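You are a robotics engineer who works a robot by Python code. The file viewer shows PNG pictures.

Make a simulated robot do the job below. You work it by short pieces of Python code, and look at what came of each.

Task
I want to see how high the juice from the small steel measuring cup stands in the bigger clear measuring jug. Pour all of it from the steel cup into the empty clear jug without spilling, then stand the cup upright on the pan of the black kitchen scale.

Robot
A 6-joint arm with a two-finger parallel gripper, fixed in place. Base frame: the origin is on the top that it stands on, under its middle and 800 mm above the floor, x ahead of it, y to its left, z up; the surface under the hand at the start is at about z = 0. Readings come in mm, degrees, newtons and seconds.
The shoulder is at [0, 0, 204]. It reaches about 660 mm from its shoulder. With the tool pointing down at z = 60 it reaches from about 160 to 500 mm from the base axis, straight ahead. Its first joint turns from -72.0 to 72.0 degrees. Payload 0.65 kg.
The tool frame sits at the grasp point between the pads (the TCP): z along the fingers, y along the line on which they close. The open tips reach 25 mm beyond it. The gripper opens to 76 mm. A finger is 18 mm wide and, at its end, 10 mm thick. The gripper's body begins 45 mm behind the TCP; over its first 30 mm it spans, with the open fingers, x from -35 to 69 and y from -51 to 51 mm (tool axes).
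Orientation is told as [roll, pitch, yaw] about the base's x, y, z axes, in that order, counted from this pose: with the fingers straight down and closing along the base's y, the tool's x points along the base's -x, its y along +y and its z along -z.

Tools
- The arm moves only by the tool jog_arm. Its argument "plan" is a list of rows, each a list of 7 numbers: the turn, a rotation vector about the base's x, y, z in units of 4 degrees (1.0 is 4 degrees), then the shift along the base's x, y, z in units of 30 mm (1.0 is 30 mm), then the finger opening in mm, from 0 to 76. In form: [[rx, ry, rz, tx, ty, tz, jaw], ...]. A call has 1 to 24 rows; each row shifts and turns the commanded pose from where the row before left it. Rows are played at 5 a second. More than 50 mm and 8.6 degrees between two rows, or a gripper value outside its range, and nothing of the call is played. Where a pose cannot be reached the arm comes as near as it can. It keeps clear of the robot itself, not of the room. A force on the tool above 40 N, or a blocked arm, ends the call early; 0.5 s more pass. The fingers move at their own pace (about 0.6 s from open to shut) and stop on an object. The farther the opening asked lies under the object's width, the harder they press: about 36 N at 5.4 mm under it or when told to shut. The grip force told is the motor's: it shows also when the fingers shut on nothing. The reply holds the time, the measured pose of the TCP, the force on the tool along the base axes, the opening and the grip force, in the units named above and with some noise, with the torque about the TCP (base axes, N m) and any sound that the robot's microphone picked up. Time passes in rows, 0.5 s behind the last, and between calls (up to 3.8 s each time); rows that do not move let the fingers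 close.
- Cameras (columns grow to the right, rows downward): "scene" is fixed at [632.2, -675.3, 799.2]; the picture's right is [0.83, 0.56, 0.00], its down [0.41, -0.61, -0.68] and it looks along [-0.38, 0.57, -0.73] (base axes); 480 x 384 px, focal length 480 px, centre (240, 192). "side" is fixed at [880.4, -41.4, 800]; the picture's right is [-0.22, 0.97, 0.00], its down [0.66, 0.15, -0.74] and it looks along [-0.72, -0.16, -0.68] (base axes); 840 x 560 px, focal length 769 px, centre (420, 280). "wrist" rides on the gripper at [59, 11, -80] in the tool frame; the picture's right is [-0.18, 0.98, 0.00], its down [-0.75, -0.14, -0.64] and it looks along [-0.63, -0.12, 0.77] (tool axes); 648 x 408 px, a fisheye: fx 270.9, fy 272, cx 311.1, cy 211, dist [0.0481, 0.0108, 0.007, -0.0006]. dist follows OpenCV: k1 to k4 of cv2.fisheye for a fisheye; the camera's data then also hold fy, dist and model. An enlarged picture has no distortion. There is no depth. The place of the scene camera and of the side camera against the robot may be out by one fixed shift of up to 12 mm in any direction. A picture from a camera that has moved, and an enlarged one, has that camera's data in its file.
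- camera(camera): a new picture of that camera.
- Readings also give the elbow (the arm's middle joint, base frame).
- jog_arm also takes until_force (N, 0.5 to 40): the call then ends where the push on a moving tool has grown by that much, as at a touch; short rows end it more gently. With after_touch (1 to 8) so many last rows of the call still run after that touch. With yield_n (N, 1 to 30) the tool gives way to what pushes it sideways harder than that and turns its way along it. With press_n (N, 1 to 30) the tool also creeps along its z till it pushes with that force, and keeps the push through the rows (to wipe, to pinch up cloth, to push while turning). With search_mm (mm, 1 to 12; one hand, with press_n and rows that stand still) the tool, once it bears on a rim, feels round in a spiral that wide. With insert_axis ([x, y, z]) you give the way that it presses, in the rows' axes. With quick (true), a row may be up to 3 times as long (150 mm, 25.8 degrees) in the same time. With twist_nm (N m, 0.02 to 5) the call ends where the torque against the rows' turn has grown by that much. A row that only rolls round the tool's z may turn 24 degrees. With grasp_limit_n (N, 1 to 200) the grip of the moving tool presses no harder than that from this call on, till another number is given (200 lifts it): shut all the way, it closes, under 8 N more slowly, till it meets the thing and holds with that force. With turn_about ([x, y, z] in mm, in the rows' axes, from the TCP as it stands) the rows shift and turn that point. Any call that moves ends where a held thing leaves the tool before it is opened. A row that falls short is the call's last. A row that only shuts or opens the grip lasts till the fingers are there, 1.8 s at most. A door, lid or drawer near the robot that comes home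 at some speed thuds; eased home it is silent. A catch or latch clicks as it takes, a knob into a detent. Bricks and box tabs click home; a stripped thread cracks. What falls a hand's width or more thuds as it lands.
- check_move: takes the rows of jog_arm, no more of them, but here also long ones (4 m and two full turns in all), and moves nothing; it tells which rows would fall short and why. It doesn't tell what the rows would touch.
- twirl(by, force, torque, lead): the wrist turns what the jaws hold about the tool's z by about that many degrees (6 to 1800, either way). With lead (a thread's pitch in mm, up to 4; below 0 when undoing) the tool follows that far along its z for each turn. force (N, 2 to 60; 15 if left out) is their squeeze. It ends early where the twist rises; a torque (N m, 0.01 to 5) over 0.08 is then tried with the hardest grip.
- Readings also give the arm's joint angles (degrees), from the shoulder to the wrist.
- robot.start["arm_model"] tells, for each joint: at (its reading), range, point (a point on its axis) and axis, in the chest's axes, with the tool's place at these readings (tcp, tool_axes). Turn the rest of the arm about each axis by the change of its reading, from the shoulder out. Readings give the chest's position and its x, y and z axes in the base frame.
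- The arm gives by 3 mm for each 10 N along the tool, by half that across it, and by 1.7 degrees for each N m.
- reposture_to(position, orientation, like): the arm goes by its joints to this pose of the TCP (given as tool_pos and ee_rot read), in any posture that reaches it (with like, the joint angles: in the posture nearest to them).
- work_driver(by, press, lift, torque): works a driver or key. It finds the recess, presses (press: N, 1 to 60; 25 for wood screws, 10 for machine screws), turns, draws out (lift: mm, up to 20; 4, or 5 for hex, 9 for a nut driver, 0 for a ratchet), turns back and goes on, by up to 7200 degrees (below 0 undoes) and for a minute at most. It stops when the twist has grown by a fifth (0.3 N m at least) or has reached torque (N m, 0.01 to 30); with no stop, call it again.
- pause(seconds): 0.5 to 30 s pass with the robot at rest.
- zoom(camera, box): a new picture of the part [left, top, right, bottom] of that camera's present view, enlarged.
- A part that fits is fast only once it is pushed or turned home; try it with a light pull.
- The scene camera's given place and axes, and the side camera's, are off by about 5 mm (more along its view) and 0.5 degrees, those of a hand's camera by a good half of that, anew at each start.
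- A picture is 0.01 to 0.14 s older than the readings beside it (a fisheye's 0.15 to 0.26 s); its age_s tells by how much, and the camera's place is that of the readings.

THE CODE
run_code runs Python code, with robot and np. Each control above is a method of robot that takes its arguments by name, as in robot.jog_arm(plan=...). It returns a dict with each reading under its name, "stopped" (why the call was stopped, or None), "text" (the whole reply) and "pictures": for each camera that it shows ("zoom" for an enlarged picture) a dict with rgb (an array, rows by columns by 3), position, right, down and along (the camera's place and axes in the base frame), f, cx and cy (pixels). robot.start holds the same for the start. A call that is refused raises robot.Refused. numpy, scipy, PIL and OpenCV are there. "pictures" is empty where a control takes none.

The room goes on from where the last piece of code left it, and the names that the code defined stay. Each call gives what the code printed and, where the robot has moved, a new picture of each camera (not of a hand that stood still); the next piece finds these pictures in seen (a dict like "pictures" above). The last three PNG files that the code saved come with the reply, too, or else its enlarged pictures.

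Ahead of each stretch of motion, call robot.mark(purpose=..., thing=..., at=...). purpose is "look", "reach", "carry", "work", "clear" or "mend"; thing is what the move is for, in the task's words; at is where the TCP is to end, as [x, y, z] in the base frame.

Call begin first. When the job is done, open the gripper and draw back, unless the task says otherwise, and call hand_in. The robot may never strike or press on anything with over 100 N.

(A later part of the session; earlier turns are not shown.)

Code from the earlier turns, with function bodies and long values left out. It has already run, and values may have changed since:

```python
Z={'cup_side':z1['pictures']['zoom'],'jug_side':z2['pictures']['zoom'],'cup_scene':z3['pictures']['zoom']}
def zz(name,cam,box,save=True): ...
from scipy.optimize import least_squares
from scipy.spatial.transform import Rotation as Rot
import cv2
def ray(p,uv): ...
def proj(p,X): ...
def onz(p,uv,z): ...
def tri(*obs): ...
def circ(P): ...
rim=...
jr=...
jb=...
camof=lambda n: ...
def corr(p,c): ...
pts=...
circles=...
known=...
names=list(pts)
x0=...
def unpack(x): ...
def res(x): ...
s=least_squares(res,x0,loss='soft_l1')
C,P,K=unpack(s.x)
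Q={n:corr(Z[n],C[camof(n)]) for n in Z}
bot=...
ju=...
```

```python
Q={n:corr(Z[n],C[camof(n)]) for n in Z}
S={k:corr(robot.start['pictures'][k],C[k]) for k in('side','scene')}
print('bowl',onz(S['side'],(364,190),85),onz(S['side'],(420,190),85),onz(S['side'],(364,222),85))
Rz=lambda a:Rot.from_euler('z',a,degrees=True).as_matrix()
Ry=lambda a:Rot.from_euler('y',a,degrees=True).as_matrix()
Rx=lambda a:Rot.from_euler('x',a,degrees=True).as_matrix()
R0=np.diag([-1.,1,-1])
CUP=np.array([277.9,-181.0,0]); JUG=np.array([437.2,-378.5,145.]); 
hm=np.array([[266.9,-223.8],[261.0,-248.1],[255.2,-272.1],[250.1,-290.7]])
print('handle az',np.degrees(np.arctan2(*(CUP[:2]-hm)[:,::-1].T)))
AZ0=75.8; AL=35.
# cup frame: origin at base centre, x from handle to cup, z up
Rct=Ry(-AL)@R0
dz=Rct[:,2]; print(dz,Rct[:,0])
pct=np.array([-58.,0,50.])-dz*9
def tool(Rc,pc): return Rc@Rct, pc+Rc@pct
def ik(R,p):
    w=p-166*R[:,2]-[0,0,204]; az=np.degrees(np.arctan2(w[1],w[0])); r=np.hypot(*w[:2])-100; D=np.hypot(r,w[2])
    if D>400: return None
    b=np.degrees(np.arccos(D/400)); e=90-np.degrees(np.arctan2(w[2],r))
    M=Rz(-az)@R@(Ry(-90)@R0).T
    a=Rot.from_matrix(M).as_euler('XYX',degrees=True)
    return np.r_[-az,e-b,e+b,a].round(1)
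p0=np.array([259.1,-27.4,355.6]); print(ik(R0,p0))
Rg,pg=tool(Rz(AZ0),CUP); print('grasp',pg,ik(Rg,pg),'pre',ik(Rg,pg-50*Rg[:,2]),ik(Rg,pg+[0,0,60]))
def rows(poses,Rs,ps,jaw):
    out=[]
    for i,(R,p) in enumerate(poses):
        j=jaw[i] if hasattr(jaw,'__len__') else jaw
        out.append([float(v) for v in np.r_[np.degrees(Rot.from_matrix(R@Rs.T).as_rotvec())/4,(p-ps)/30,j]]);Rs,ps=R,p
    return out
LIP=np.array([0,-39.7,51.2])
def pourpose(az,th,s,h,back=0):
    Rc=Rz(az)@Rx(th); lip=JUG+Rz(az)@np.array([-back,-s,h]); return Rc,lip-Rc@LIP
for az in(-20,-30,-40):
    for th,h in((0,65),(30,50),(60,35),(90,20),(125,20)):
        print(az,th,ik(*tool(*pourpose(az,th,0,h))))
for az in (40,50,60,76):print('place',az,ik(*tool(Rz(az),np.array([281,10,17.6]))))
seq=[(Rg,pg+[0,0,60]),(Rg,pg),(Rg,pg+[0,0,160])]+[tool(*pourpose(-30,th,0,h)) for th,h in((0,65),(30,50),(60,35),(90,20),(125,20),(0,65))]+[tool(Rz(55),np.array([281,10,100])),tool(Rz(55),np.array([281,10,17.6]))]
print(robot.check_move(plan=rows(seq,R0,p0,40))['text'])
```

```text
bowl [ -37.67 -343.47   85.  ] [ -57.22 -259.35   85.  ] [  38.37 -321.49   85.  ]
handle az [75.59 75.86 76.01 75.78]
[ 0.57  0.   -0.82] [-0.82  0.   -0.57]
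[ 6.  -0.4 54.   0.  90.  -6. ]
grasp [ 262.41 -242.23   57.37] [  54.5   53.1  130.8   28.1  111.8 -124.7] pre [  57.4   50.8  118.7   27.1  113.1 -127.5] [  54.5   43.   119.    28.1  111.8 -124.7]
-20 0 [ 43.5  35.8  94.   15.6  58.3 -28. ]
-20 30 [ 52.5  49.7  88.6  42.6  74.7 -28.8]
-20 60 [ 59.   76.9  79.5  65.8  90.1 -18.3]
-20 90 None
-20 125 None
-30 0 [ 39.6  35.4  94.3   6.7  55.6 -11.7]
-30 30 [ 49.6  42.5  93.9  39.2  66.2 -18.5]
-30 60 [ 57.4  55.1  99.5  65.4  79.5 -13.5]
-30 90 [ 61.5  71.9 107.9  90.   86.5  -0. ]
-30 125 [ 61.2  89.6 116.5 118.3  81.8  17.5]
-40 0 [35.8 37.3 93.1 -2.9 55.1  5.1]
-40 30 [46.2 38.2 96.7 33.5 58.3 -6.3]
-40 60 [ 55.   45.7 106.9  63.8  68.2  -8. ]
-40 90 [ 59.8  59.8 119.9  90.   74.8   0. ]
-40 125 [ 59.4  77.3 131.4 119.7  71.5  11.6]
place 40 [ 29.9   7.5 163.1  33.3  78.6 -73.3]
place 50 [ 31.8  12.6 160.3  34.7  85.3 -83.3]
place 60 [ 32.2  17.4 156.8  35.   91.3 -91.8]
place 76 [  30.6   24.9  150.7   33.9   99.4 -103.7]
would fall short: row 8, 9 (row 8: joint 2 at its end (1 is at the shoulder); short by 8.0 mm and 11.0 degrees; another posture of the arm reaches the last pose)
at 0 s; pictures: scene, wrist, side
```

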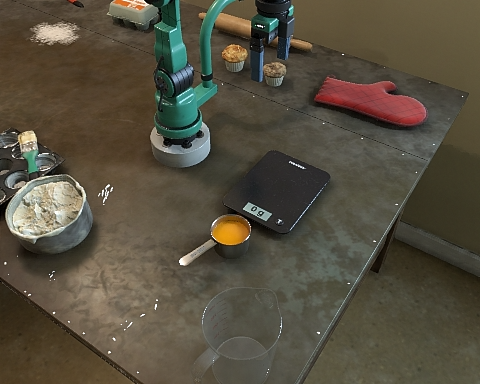

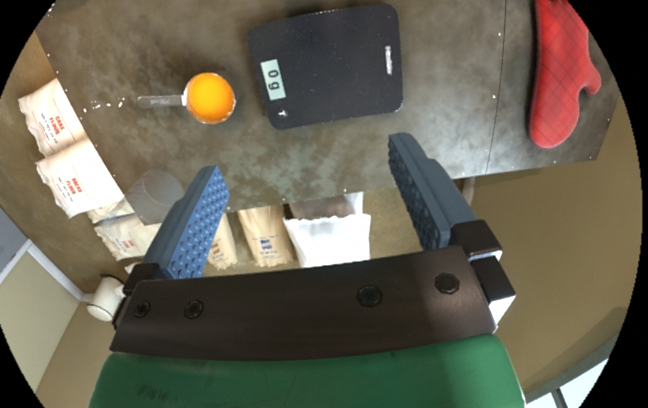

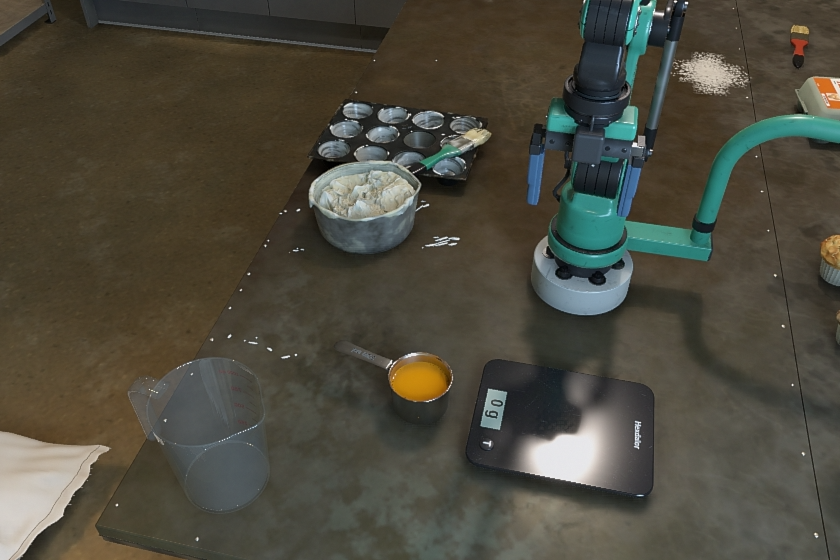

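```python
seq=[(Rg,pg+[0,0,60]),(Rg,pg),(Rg,pg+[0,0,160])]+[tool(*pourpose(-40,th,5,h)) for th,h in((0,65),(30,50),(60,35),(90,20),(120,18),(0,65))]+[tool(Rz(55),np.array([281,10,100])),tool(Rz(55),np.array([281,10,12]))]
chk=robot.check_move(plan=rows(seq,R0,p0,40))['text'];print(chk)
ss=lambda t:3*t**2-2*t**3
def bez(P,t):
    P=[np.array(p,float) for p in P]
    while len(P)>1:P=[a*(1-t)+b*t for a,b in zip(P,P[1:])]
    return P[0]
cur=[R0.copy(),p0.copy()]
def meas(r): return Rot.from_euler('xyz',r['ee_rot'],degrees=True).as_matrix()@R0,np.array(r['tool_pos'])
def go(poses,jaw,**kw):
    r=robot.jog_arm(plan=rows(poses,cur[0],cur[1],jaw),**kw)
    print(r['text']);Rm,pm=meas(r)
    print('err',pm-poses[-1][1],np.degrees(Rot.from_matrix(Rm@poses[-1][0].T).as_rotvec()),'model',ik(*poses[-1]))
    cur[:]=[Rm,pm] if r['stopped'] else list(poses[-1])
    return r
pre=pg+[0,0,45];N=18
path=[];jaw=[]
for i in range(1,N+1):
    u=ss(i/N); path.append((Rz(AZ0*u)@Ry(-AL*u)@R0,bez([p0,pre+[0,20,110],pre],u)));jaw.append(76-36*u)
print(max(ik(*q)[4] for q in path))
assert 'short:' not in chk
robot.mark(purpose='reach',thing='small steel measuring cup',at=[float(v) for v in pg])
r=go(path,jaw)
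zz('a_wrist','wrist',[215,60,415,260])
zz('a_side','side',[290,250,470,430])
zz('a_scene','scene',[160,180,270,280])
```

```text
every row is in reach
111.8
time_s: 4.0
tool_pos: [262.3, -241.3, 104.6]
ee_rot: [-0.1, -35.2, 75.8]
force: [0.5, -0.4, -0.5]
wrist_torque: [0.01, -0.02, 0.01]
grip_width: 41.4
finger_force: 0.0
joint angles: [54.5, 45.2, 0.0, 122.1, 28.3, 111.8, -124.6]
elbow: [78.9, -116.6, 344.7]
joints allow a turn about the tool's z of: [290.0, -40.0]
chest position: [-1.0, -0.5, 203.8]
chest axes: [[1.0, 0.0, 0.0], [0.0, 1.0, 0.0], [0.0, 0.0, 1.0]]
err [-0.11  0.93  2.23] [ 0.17 -0.13 -0.06] model [  54.5   45.2  122.2   28.1  111.8 -124.7]
a_wrist {'position': array([ 231.3, -331.6,  133.9]), 'right': array([-0.92,  0.39,  0.11]), 'down': array([0.2 , 0.2 , 0.96]), 'along': array([ 0.35,  0.9 , -0.26]), 'f': 766.6, 'cx': 310.1, 'cy': 495.4, 'age_s': 0.209} (648, 648, 3)
a_side {'position': array([880.4, -41.4, 800. ]), 'right': array([-0.22,  0.97,  0.  ]), 'down': array([ 0.66,  0.15, -0.74]), 'along': array([-0.72, -0.16, -0.68]), 'f': 2393.4, 'cx': 544.4, 'cy': 93.3, 'age_s': 0.112} (560, 840, 3)
a_scene {'position': array([ 632.2, -675.3,  799.2]), 'right': array([0.83, 0.56, 0.  ]), 'down': array([ 0.41, -0.61, -0.68]), 'along': array([-0.38,  0.57, -0.73]), 'f': 1845.0, 'cx': 336.0, 'cy': 46.1, 'age_s': 0.098} (384, 480, 3)
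at 4 s; pictures: scene, wrist, side, a_wrist.png, a_side.png, a_scene.png
```

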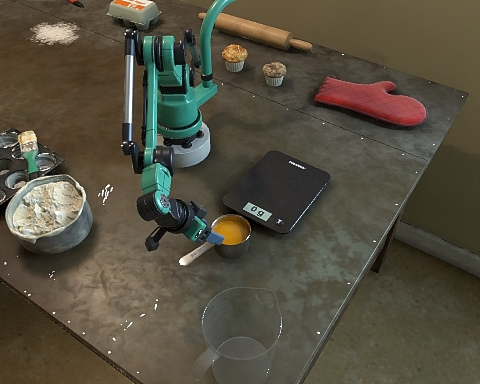

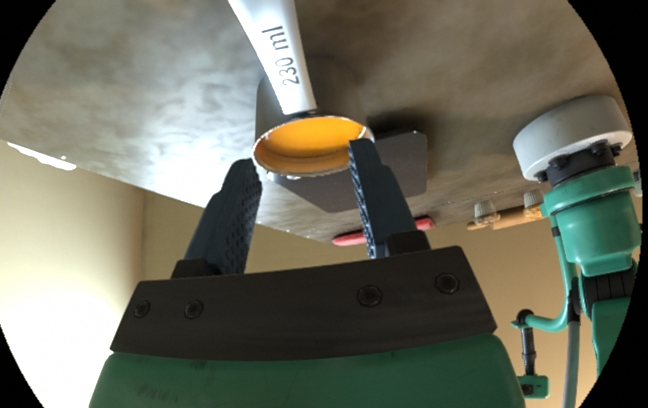

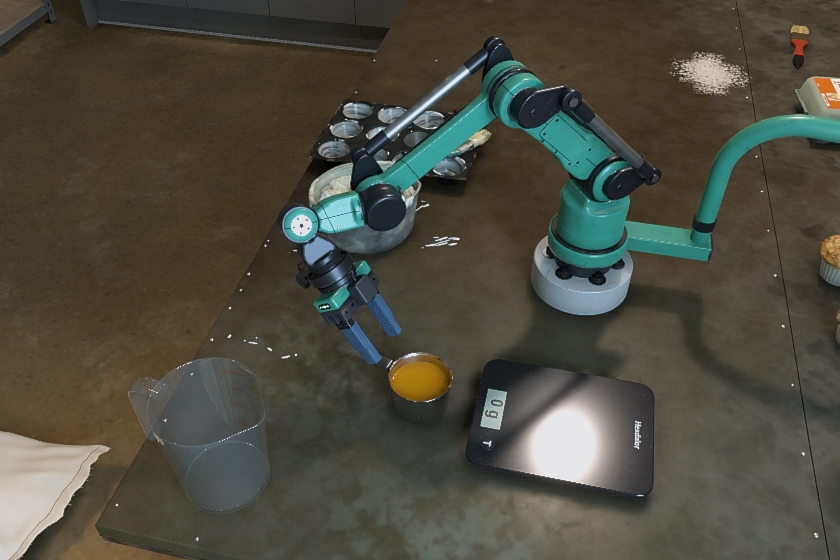

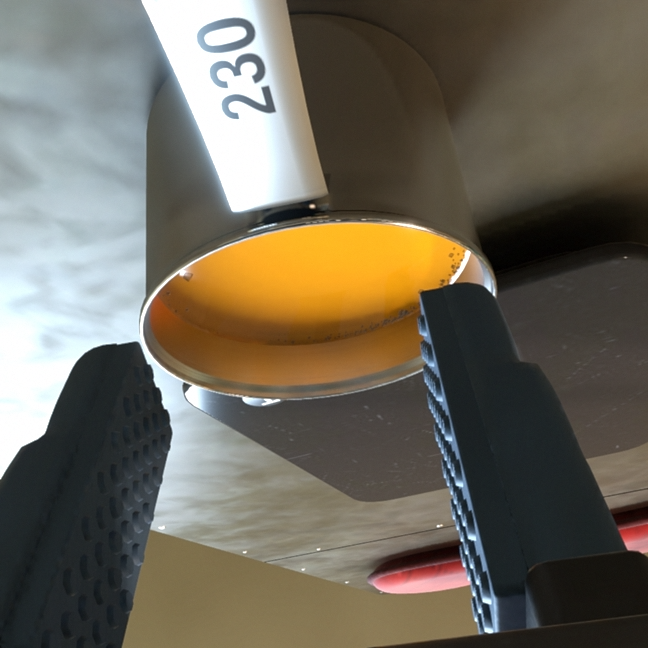

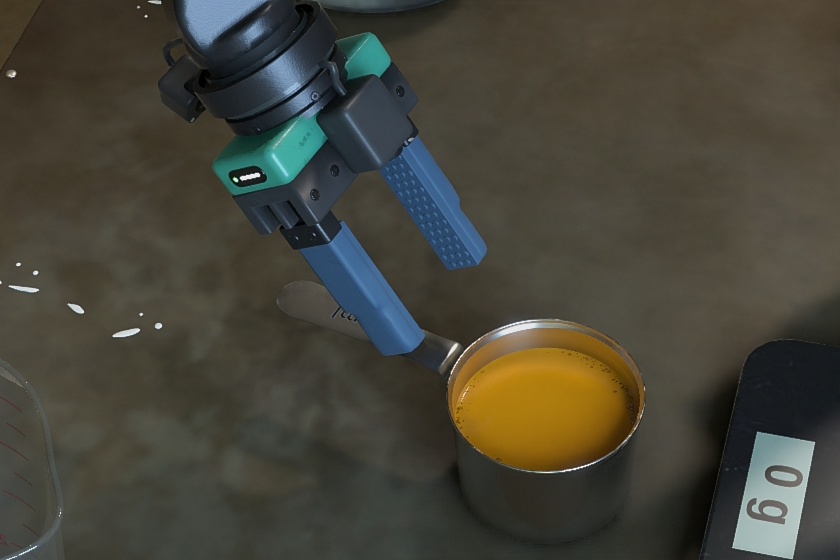

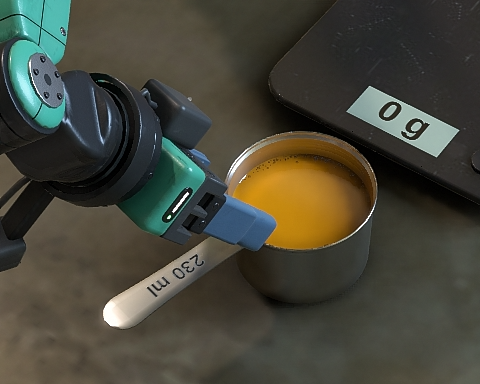

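```python
def wcorr(p,Rt): 
    M=Rt@R0.T; return corr(p,np.r_[M@C['wrist'][:3],M@C['wrist'][3:]])
for lab,w in(('raw',Z['a_wrist']),('corr',wcorr(Z['a_wrist'],Rg))):
    toc=lambda X:(np.array(X)-CUP)@Rz(AZ0)
    print(lab,'tcp from cam',toc(Z['a_wrist']['position']-Rg@np.array([59,11,-80])))
    print(np.array([toc(onz(w,uv,50.3)) for uv in[(232,211),(328,196),(141,0),(287,0)]]))
    print(circ([toc(onz(w,uv,51.1)) for uv in[(139,325),(165,280),(230,235),(340,212),(430,226),(480,255),(497,290),(165,372),(220,394),(290,399),(360,392),(415,375)]]))
    tcp=Z['a_wrist']['position']-Rg@np.array([59,11,-80])
    tips=np.array([tcp+Rg@np.array([x,y,25]) for x in(9,-9) for y in(-21.5,21.5)])
    print(proj(w,tips))
print(proj(corr(Z['a_side'],C['side']),tips),proj(corr(Z['a_scene'],C['scene']),tips))
print(toc(pre),toc(r['tool_pos']),seen['wrist']['position'])
```

```text
raw tcp from cam [-63.21  -2.77 102.21]
[[-44.21 -14.16  50.3 ]
 [-43.32   2.63  50.3 ]
 [-86.7  -14.51  50.3 ]
 [-82.35   2.65  50.3 ]]
(array([ 2.2, -5.5]), np.float64(41.3), np.float64(0.78))
[[160.86 325.51]
 [446.65 275.57]
 [194.35 422.16]
 [454.84 381.  ]]
corr tcp from cam [-63.21  -2.77 102.21]
[[-45.41 -10.21  50.3 ]
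 [-44.45   6.45  50.3 ]
 [-87.57 -10.51  50.3 ]
 [-83.2    6.52  50.3 ]]
(array([ 0.7, -1.7]), np.float64(40.9), np.float64(0.77))
[[138.35 334.59]
 [421.36 284.55]
 [173.93 429.94]
 [432.13 388.6 ]]
[[390.72 343.11]
 [443.73 271.86]
 [422.45 338.65]
 [475.19 266.64]] [[245.64 244.84]
 [190.55 193.61]
 [268.18 215.78]
 [212.51 165.21]]
[-63.16  -0.   102.37] [-62.28   0.33 104.6 ] [ 231.3 -331.6  133.9]
at 4 s; pictures: none, as the robot has not moved
```

```python
pg2=pg+Rz(AZ0)@np.array([-1.,1.0,0])
N=7
path=[(Rg,pre+(pg2-pre)*ss(i/N)) for i in range(1,N+1)]
robot.mark(purpose='reach',thing='small steel measuring cup',at=[float(v) for v in pg2])
r=go(path,[40,40,40,36,36,32,32])
zz('b_wrist','wrist',[195,90,435,300])
zz('b_side','side',[320,310,470,430])
zz('b_scene','scene',[170,200,260,275])
```

```text
time_s: 5.7
tool_pos: [261.4, -242.6, 58.2]
ee_rot: [-0.1, -35.2, 75.7]
force: [0.6, 0.0, -0.7]
wrist_torque: [-0.01, -0.02, -0.03]
grip_width: 32.3
finger_force: 0.1
joint angles: [54.7, 52.9, 0.0, 131.0, 28.3, 111.9, -124.8]
elbow: [94.9, -133.0, 324.6]
joints allow a turn about the tool's z of: [290.0, -40.0]
chest position: [-1.0, -0.5, 203.8]
chest axes: [[1.0, 0.0, 0.0], [0.0, 1.0, 0.0], [0.0, 0.0, 1.0]]
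err [0.21 0.36 0.83] [ 0.17 -0.13 -0.16] model [  54.6   53.   130.9   28.1  111.8 -124.9]
b_wrist {'position': array([ 228.1, -331.3,   88.4]), 'right': array([-0.91,  0.39,  0.11]), 'down': array([0.2 , 0.2 , 0.96]), 'along': array([ 0.35,  0.9 , -0.26]), 'f': 649.6, 'cx': 312.1, 'cy': 370.4, 'age_s': 0.229} (648, 648, 3)
b_side {'position': array([880.4, -41.4, 800. ]), 'right': array([-0.22,  0.97,  0.  ]), 'down': array([ 0.66,  0.15, -0.74]), 'along': array([-0.72, -0.16, -0.68]), 'f': 3590.0, 'cx': 536.7, 'cy': -140.0, 'age_s': 0.099} (560, 840, 3)
b_scene {'position': array([ 632.2, -675.3,  799.2]), 'right': array([0.83, 0.56, 0.  ]), 'down': array([ 0.41, -0.61, -0.68]), 'along': array([-0.38,  0.57, -0.73]), 'f': 2460.0, 'cx': 368.0, 'cy': -41.0, 'age_s': 0.085} (384, 480, 3)
at 6 s; pictures: scene, wrist, side, b_wrist.png, b_side.png, b_scene.png
```

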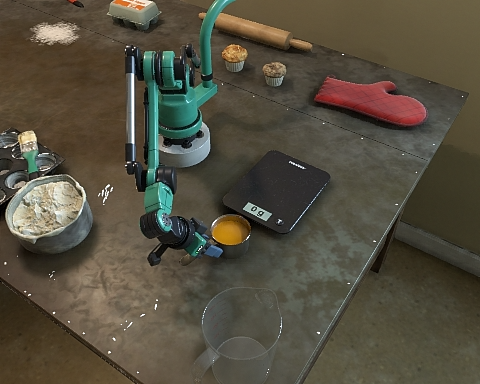

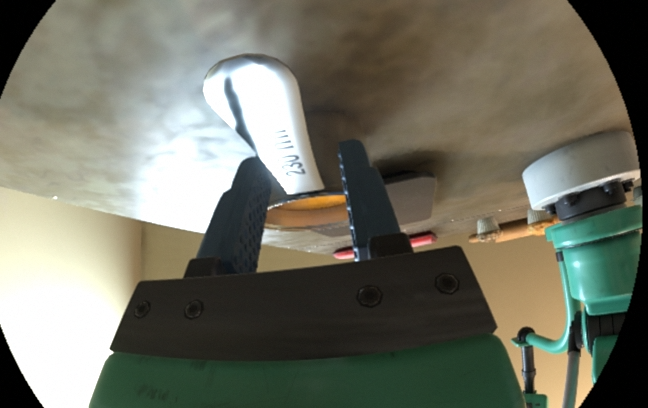

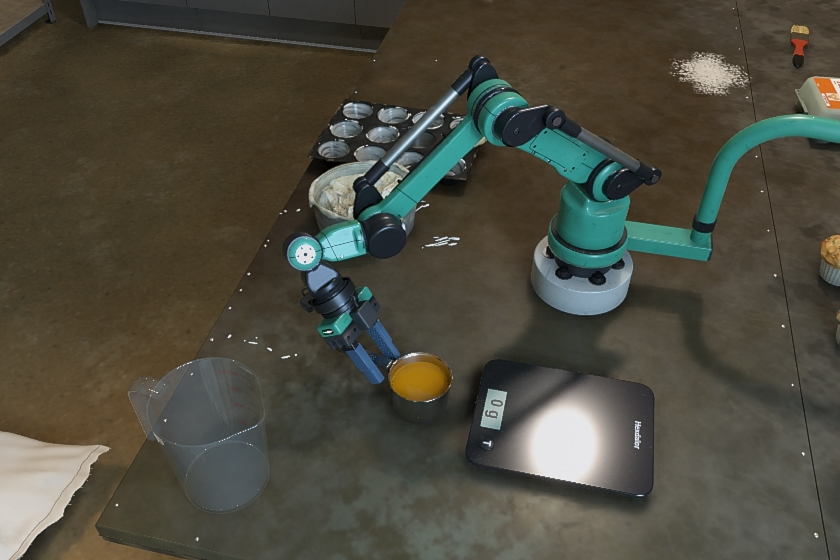

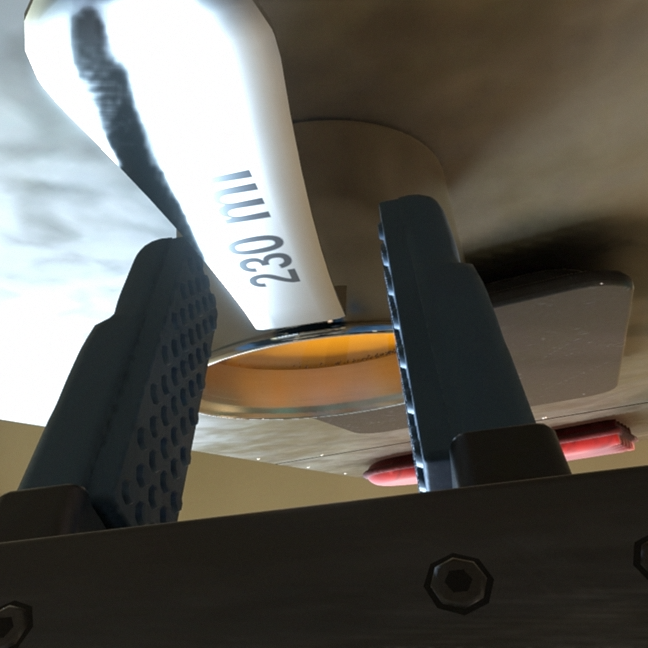

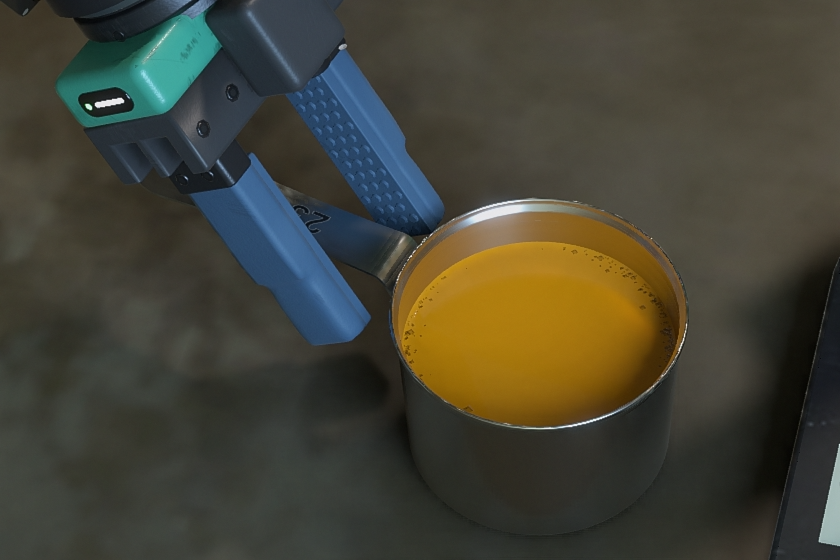

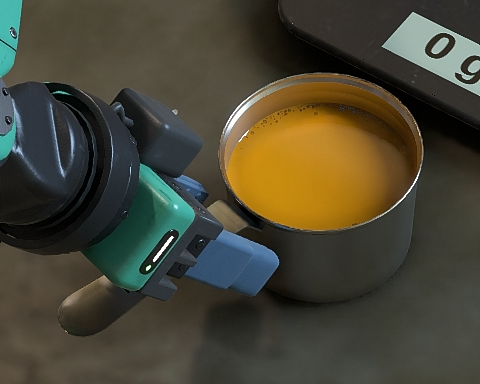

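```python
r=go([(Rg,pg2)]*7,[27,23,19,15,0,0,0])
zz('c_wrist','wrist',[195,90,435,300])
zz('c_side','side',[320,310,470,430])
zz('c_scene','scene',[170,200,260,275])
```

```text
time_s: 8.0
tool_pos: [261.4, -242.5, 58.1]
ee_rot: [0.0, -35.2, 75.7]
force: [-0.3, -0.2, 0.3]
mean force: [-0.02, -0.12, -0.03]
wrist_torque: [0.0, 0.0, 0.0]
grip_width: 17.4
finger_force: 35.8
joint angles: [54.7, 52.9, 0.0, 131.0, 28.3, 111.9, -124.8]
elbow: [94.9, -133.0, 324.6]
joints allow a turn about the tool's z of: [290.0, -40.0]
chest position: [-1.0, -0.5, 203.8]
chest axes: [[1.0, 0.0, 0.0], [0.0, 1.0, 0.0], [0.0, 0.0, 1.0]]
err [0.21 0.46 0.73] [ 0.19 -0.05 -0.1 ] model [  54.6   53.   130.9   28.1  111.8 -124.9]
c_wrist {'position': array([ 228.1, -331.3,   88.3]), 'right': array([-0.91,  0.39,  0.11]), 'down': array([0.2 , 0.2 , 0.96]), 'along': array([ 0.35,  0.9 , -0.26]), 'f': 649.6, 'cx': 312.1, 'cy': 370.4, 'age_s': 0.236} (648, 648, 3)
c_side {'position': array([880.4, -41.4, 800. ]), 'right': array([-0.22,  0.97,  0.  ]), 'down': array([ 0.66,  0.15, -0.74]), 'along': array([-0.72, -0.16, -0.68]), 'f': 3590.0, 'cx': 536.7, 'cy': -140.0, 'age_s': 0.106} (560, 840, 3)
c_scene {'position': array([ 632.2, -675.3,  799.2]), 'right': array([0.83, 0.56, 0.  ]), 'down': array([ 0.41, -0.61, -0.68]), 'along': array([-0.38,  0.57, -0.73]), 'f': 2460.0, 'cx': 368.0, 'cy': -41.0, 'age_s': 0.092} (384, 480, 3)
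at 8 s; pictures: scene, wrist, side, c_wrist.png, c_side.png, c_scene.png
```

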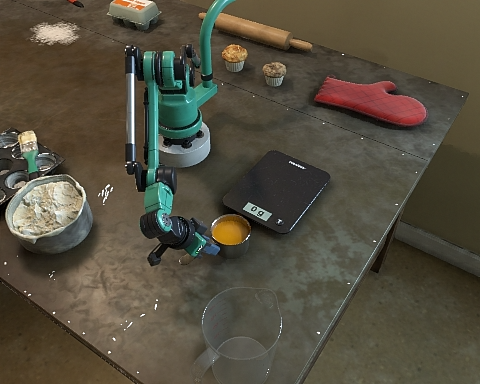

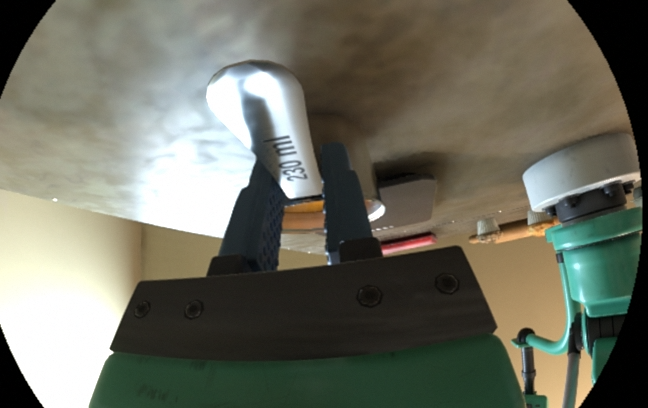

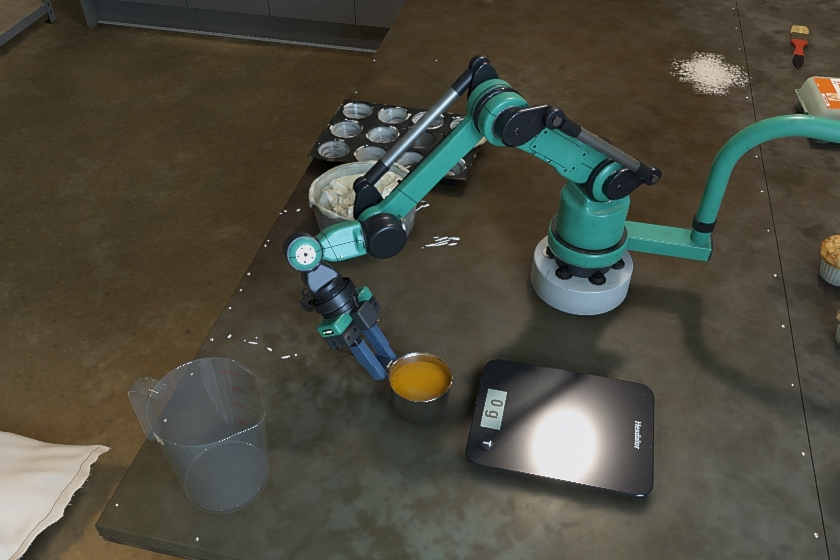

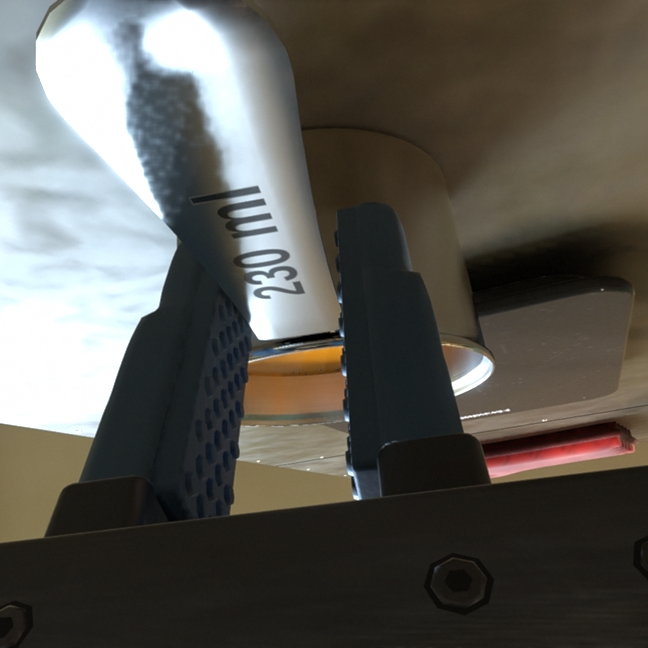

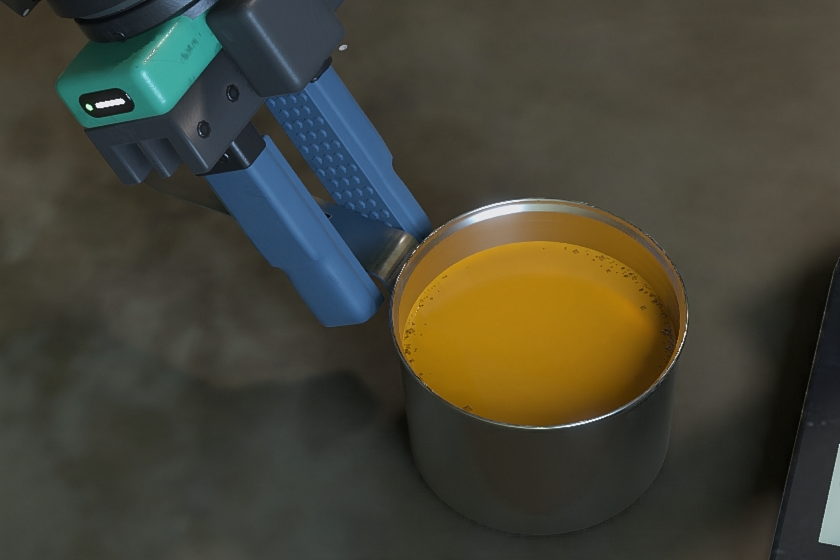

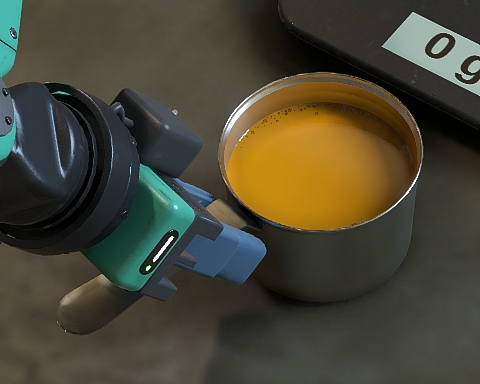

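```python
pct=(pg2-CUP)@Rz(AZ0); print(pct)
AZP=-40.
Rp0,pp0=tool(*pourpose(AZP,0,0,68))
robot.mark(purpose='carry',thing='small steel measuring cup',at=[float(v) for v in pp0])
N=5
r=go([tool(Rz(AZ0),CUP+[0,0,14*ss(i/N)]) for i in range(1,N+1)],0)
zz('d_side','side',[320,310,470,430])
zz('d_scene','scene',[170,200,260,275])
zz('d_wrist','wrist',[195,90,435,300])
```

```text
[-64.16   1.    57.37]
time_s: 9.3
tool_pos: [260.4, -242.1, 71.6]
ee_rot: [0.0, -35.1, 75.6]
force: [-0.4, 0.1, -2.1]
wrist_torque: [-0.12, -0.01, -0.01]
grip_width: 17.4
finger_force: 35.8
joint angles: [54.7, 50.2, 0.0, 128.5, 28.1, 111.7, -124.8]
elbow: [89.1, -126.0, 332.7]
joints allow a turn about the tool's z of: [290.0, -40.0]
chest position: [-1.0, -0.5, 203.8]
chest axes: [[1.0, 0.0, 0.0], [0.0, 1.0, 0.0], [0.0, 0.0, 1.0]]
err [-0.79  0.86  0.23] [ 0.1  -0.02 -0.2 ] model [  54.6   50.4  128.3   28.1  111.8 -124.9]
d_side {'position': array([880.4, -41.4, 800. ]), 'right': array([-0.22,  0.97,  0.  ]), 'down': array([ 0.66,  0.15, -0.74]), 'along': array([-0.72, -0.16, -0.68]), 'f': 3590.0, 'cx': 536.7, 'cy': -140.0, 'age_s': 0.068} (560, 840, 3)
d_scene {'position': array([ 632.2, -675.3,  799.2]), 'right': array([0.83, 0.56, 0.  ]), 'down': array([ 0.41, -0.61, -0.68]), 'along': array([-0.38,  0.57, -0.73]), 'f': 2460.0, 'cx': 368.0, 'cy': -41.0, 'age_s': 0.12} (384, 480, 3)
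d_wrist {'position': array([ 227.3, -330. ,  103.7]), 'right': array([-0.92,  0.39,  0.11]), 'down': array([0.2 , 0.21, 0.96]), 'along': array([ 0.35,  0.9 , -0.26]), 'f': 649.6, 'cx': 312.1, 'cy': 370.4, 'age_s': 0.231} (648, 648, 3)
at 9 s; pictures: scene, wrist, side, d_side.png, d_scene.png, d_wrist.png
```

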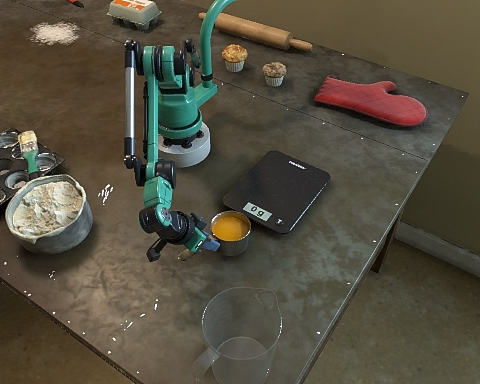

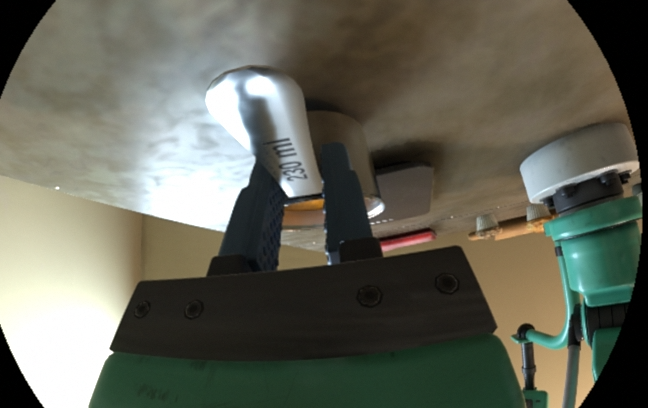

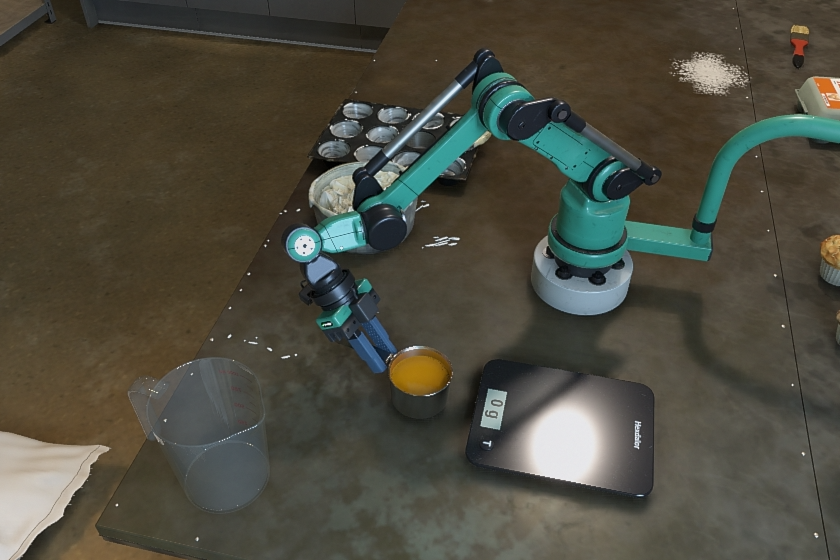

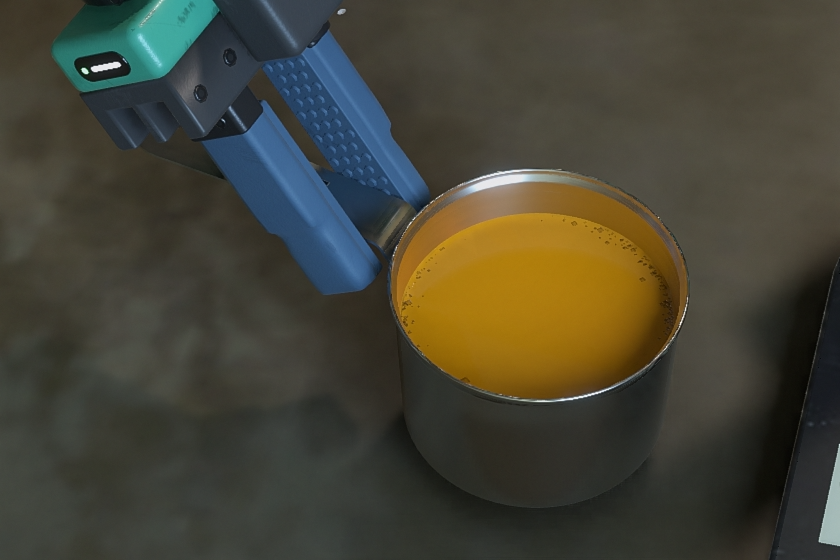

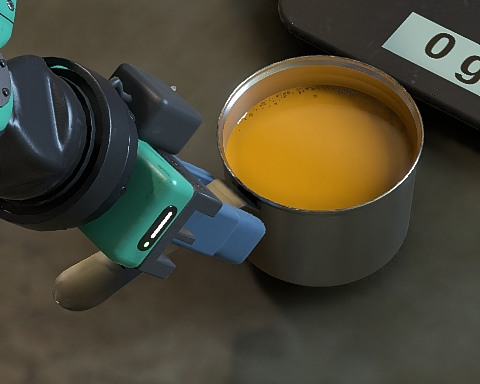

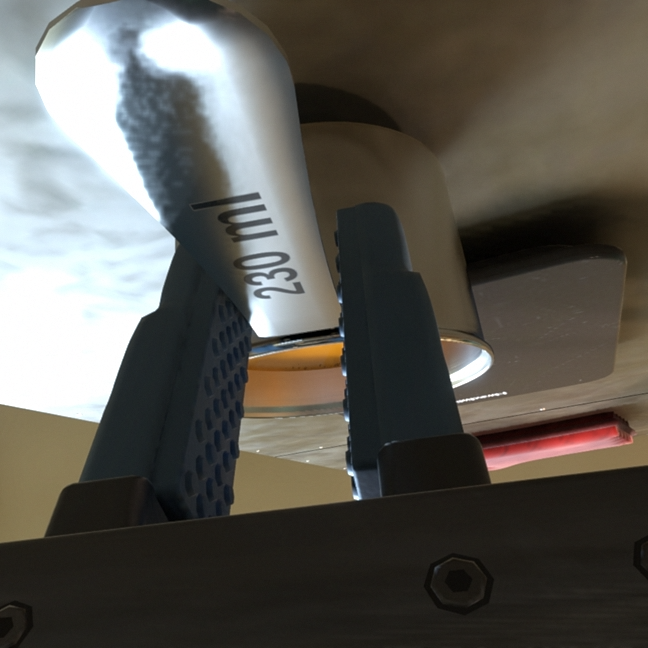

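```python
r=robot.pause(seconds=1.0);print(r['text'])
zz('e_wrist','wrist',[195,90,435,300])
def shift(a,b,box):
    x0,y0,x1,y1=box;A=cv2.cvtColor(Z[a]['rgb'],cv2.COLOR_RGB2GRAY);B=cv2.cvtColor(Z[b]['rgb'],cv2.COLOR_RGB2GRAY)
    m=cv2.matchTemplate(B[y0-25:y1+25,x0-25:x1+25],A[y0:y1,x0:x1],cv2.TM_CCOEFF_NORMED);_,v,_,(x,y)=cv2.minMaxLoc(m)
    dy=(m[y-1,x]-m[y+1,x])/2/(m[y-1,x]-2*m[y,x]+m[y+1,x]) if 0<y<50 else 0
    return x-25,round(float(y-25+dy),2),round(v,2)
for a,b in(('c_wrist','d_wrist'),('d_wrist','e_wrist')):print(shift(a,b,(455,325,500,395)),shift(a,b,(190,180,280,245)))
```

```text
time_s: 10.3
tool_pos: [260.4, -242.1, 71.5]
ee_rot: [0.0, -35.1, 75.6]
force: [-0.2, -0.2, -2.6]
mean force: [-0.2, -0.07, -2.07]
wrist_torque: [-0.14, 0.04, -0.01]
grip_width: 17.4
finger_force: 36.2
joint angles: [54.7, 50.2, 0.0, 128.5, 28.1, 111.8, -124.8]
elbow: [89.1, -126.0, 332.7]
chest position: [-1.0, -0.5, 203.8]
chest axes: [[1.0, 0.0, 0.0], [0.0, 1.0, 0.0], [0.0, 0.0, 1.0]]
e_wrist {'position': array([ 227.3, -330. ,  103.6]), 'right': array([-0.92,  0.39,  0.11]), 'down': array([0.2 , 0.21, 0.96]), 'along': array([ 0.35,  0.9 , -0.26]), 'f': 649.6, 'cx': 312.1, 'cy': 370.4, 'age_s': 0.227} (648, 648, 3)
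(-2, -7.11, 0.98) (1, 4.93, 0.97)
(1, -0.95, 0.97) (0, 0.07, 1.0)
at 10 s; pictures: scene, wrist, side, e_wrist.png
```

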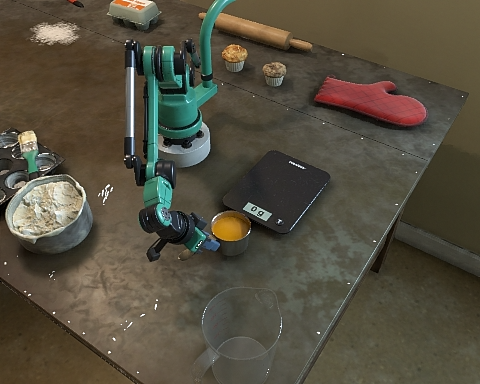

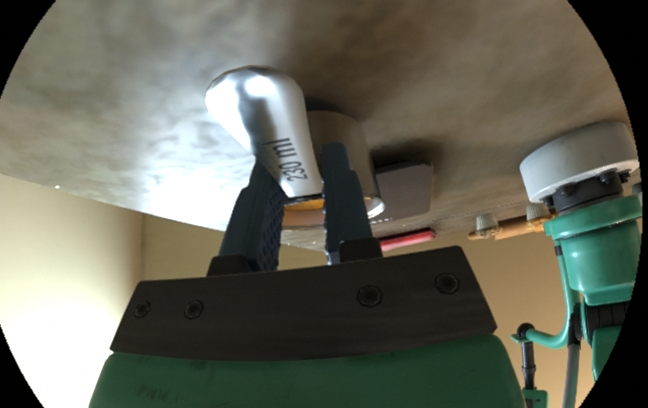

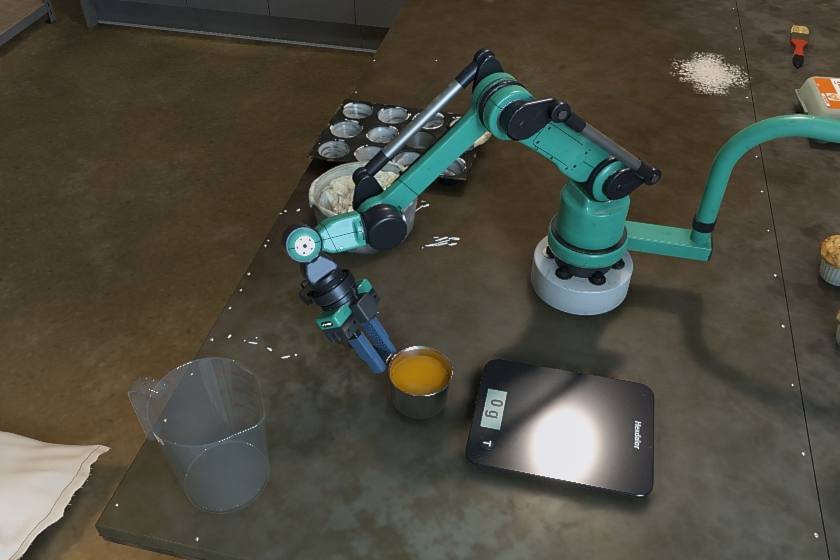

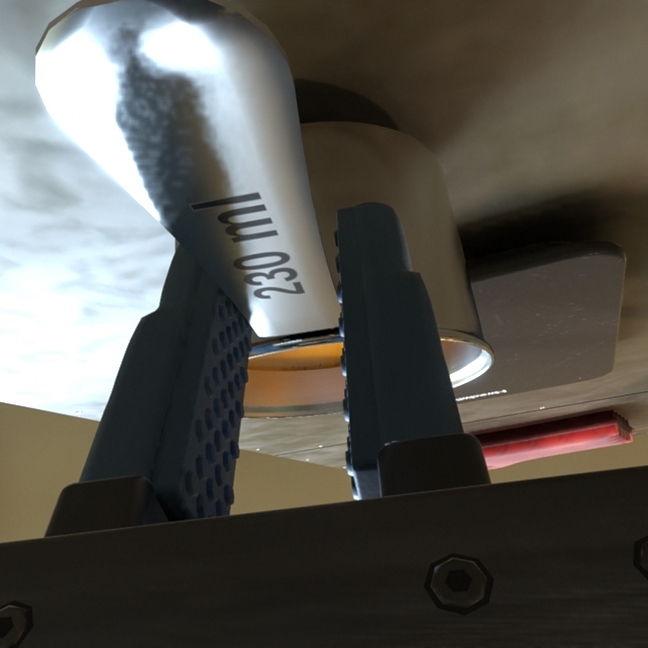

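```python
Rct0,pct0=Rct.copy(),pct.copy()
def setsag(a):
    global Rct,pct
    c=np.array([-61.,0,50]);Rct=Ry(-a)@Rct0;pct=c+Ry(-a)@(pct0-c)
setsag(1.5)
def cupof(R,p): Rc=R@Rct.T;return Rc,p-Rc@pct
from scipy.spatial import cKDTree
an=np.radians(np.arange(0,360,3))
cupP=np.array([[r_*np.cos(a),r_*np.sin(a),z] for a in an for r_,z in[(39.8,51.2),(37.7,45),(37.7,38),(37.7,30),(37.7,22),(37.7,15),(37.7,7),(37.5,0),(32,0),(26,0),(20,0),(13,0),(6,0)]]+[[x,y,50] for x in range(-126,-40,5) for y in(-10,0,10)])
def box(x,y,z,s=5): return np.array([[a,b,c] for a in np.linspace(*x,int((x[1]-x[0])/s)+2) for b in np.linspace(*y,int((y[1]-y[0])/s)+2) for c in np.linspace(*z,int((z[1]-z[0])/s)+2)])
fing=box((-9,9),(-23,23),(-45,25));body=np.r_[box((-35,69),(-51,51),(-75,-45),8),box((-40,95),(-45,45),(-200,-75),10)]
def jr_(a,z):
    d=abs((np.degrees(a)-82+180)%360-180);return 49.5+10*z/145+13*max(0,1-d/35)*max(0,(z-105)/40)
jugP=np.array([[JUG[0]+jr_(a,z)*np.cos(a),JUG[1]+jr_(a,z)*np.sin(a),z] for a in an for z in range(0,146,5)])
jugP=np.r_[jugP,box((55,105),(-12,12),(20,142))@Rz(-97).T+[JUG[0],JUG[1],0]]
T=cKDTree(jugP)
def clear(R,p):
    Rc,pc=cupof(R,p);return [round(float(T.query(X)[0].min()),1) for X in(cupP@Rc.T+pc,fing@R.T+p,body@R.T+p)]
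from scipy.interpolate import PchipInterpolator as PI
TH=[0,20,35,50,65,80,90,120]
Hh=PI(TH,[66,50,39,29,24,20,18,18]);Ss=PI(TH,[0,2,4,6,8,8,8,6])
pp=lambda th:tool(*pourpose(AZP,th,float(Ss(th)),float(Hh(th)),2))
for th in list(range(0,121,10)):print(th,clear(*pp(th)),ik(*pp(th)),pp(th)[1])
Ra,pa=cur;Rb,pb=pp(0);N=24
carry=[]
for i in range(1,N+1):
    u=ss(i/N);R=Rz(AZ0+(AZP-AZ0)*u)@Ry(-1.5*min(1,u*4))@Rct0
    p=bez([pa,pa+[0,0,120],np.r_[pa[:2]*.7+pb[:2]*.3,pb[2]+22],pb],u);carry.append((R,p))
    print(i,cupof(R,p)[1],clear(R,p),ik(R,p))
print(robot.check_move(plan=rows(carry,*cur,0))['text'])
```

```text
0 [14.8, 46.7, 107.1] [35.6 35.1 94.9 -3.2 53.6  5.5] [ 412.53 -304.67  217.09]
10 [14.1, 41.9, 99.3] [39.2 34.8 96.   9.4 53.4  1. ] [ 410.87 -306.65  215.88]
20 [12.8, 38.0, 91.2] [42.8 35.3 97.8 21.9 54.5 -3.3] [ 408.33 -309.68  214.64]
30 [11.8, 34.8, 82.8] [ 46.5  36.5 100.4  33.8  56.9  -6.7] [ 404.94 -313.72  213.18]
40 [11.2, 32.0, 73.9] [ 49.9  38.6 103.5  44.8  60.2  -8.7] [ 400.9  -318.54  211.17]
50 [11.7, 30.2, 65.0] [ 53.   41.6 107.1  54.9  63.9  -9.3] [ 396.33 -323.98  209.09]
60 [14.9, 31.2, 57.8] [ 55.8  45.2 110.3  64.2  67.5  -8.5] [ 391.16 -330.14  208.75]
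70 [18.1, 32.6, 50.2] [ 58.   49.2 113.9  73.1  70.6  -6.4] [ 386.5  -335.7   207.88]
80 [21.4, 34.1, 42.8] [ 59.6  53.8 117.6  81.6  72.9  -3.5] [ 381.92 -341.15  206.14]
90 [26.2, 35.7, 37.7] [ 60.7  58.7 121.4  90.   74.2  -0. ] [ 377.31 -346.64  203.7 ]
100 [34.0, 33.6, 34.8] [ 61.3  63.6 124.8  98.3  74.5   3.8] [ 373.   -351.78  202.02]
110 [39.8, 30.6, 31.7] [ 61.3  68.6 128.2 106.6  73.7   7.4] [ 369.22 -356.28  199.16]
120 [38.9, 26.9, 27.4] [ 60.7  73.5 131.5 115.   71.9  10.7] [ 366.04 -360.07  195.2 ]
1 [ 278.21 -182.43   14.27] [140.8, 132.3, 96.7] [  54.7   50.   128.2   28.3  111.6 -124.5]
2 [ 280.06 -182.89   19.55] [142.2, 132.6, 98.4] [  55.    48.6  127.6   28.8  111.  -123.1]
3 [ 283.11 -183.79   27.77] [144.3, 133.1, 100.7] [  55.4   46.5  126.8   29.7  110.  -120.9]
4 [ 287.37 -185.3    38.39] [146.9, 133.7, 103.5] [  55.9   43.7  125.6   30.8  108.5 -118. ]
5 [ 292.83 -187.62   50.8 ] [143.0, 134.3, 106.2] [  56.4   40.6  124.1   32.1  106.6 -114.5]
6 [ 299.5  -190.95   64.42] [135.3, 135.1, 107.9] [  57.    37.1  122.3   33.4  104.2 -110.4]
7 [ 307.33 -195.48   78.65] [126.0, 133.5, 111.1] [  57.4   33.5  120.2   34.7  101.3 -105.8]
8 [ 316.21 -201.38   92.89] [115.2, 128.8, 115.6] [  57.6   29.9  118.    35.8   97.9 -100.8]
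9 [ 325.84 -208.85  106.36] [104.2, 121.7, 120.9] [ 57.4  26.3 115.5  36.3  93.9 -95.3]
10 [ 336.23 -217.66  118.95] [92.3, 114.8, 126.5] [ 56.9  23.1 113.   36.5  89.5 -89.3]
11 [ 347.24 -227.7   130.32] [77.5, 108.2, 131.6] [ 56.1  20.4 110.6  36.2  84.8 -82.9]
12 [ 358.68 -238.79  140.19] [61.8, 101.8, 135.9] [ 54.8  18.2 108.4  35.2  79.8 -75.9]
13 [ 370.38 -250.68  148.41] [45.6, 95.6, 138.9] [ 53.1  16.8 106.3  33.6  74.8 -68.4]
14 [ 382.17 -263.07  154.9 ] [30.2, 89.5, 140.5] [ 51.1  16.3 104.6  31.1  69.9 -60.4]
15 [ 393.86 -275.65  159.66] [18.7, 83.5, 140.4] [ 48.9  16.5 103.1  27.8  65.4 -51.8]
16 [ 405.29 -288.08  162.81] [17.8, 77.7, 138.6] [ 46.6  17.6 101.9  23.8  61.5 -42.7]
17 [ 416.26 -300.01  164.51] [19.5, 71.5, 135.4] [ 44.3  19.5 100.8  19.2  58.4 -33.6]
18 [ 426.58 -311.14  165.  ] [20.0, 65.0, 131.0] [ 42.1  21.9  99.7  14.4  56.1 -24.6]
19 [ 436.04 -321.18  164.57] [19.6, 59.0, 125.8] [ 40.2  24.7  98.7   9.6  54.6 -16.3]
20 [ 444.37 -329.88  163.54] [18.5, 54.2, 120.3] [38.6 27.7 97.7  5.3 53.8 -8.9]
21 [ 451.34 -336.99  162.25] [17.3, 50.6, 115.1] [37.3 30.5 96.7  1.7 53.5 -2.8]
22 [ 456.64 -342.31  161.02] [16.0, 48.3, 110.9] [36.4 32.9 95.8 -1.  53.5  1.7]
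23 [ 460.01 -345.65  160.13] [15.1, 47.1, 108.1] [35.8 34.5 95.1 -2.7 53.6  4.5]
24 [ 461.19 -346.8   159.8 ] [14.8, 46.7, 107.1] [35.6 35.1 94.9 -3.2 53.6  5.5]
every row is in reach
at 10 s; pictures: scene, wrist, side
```

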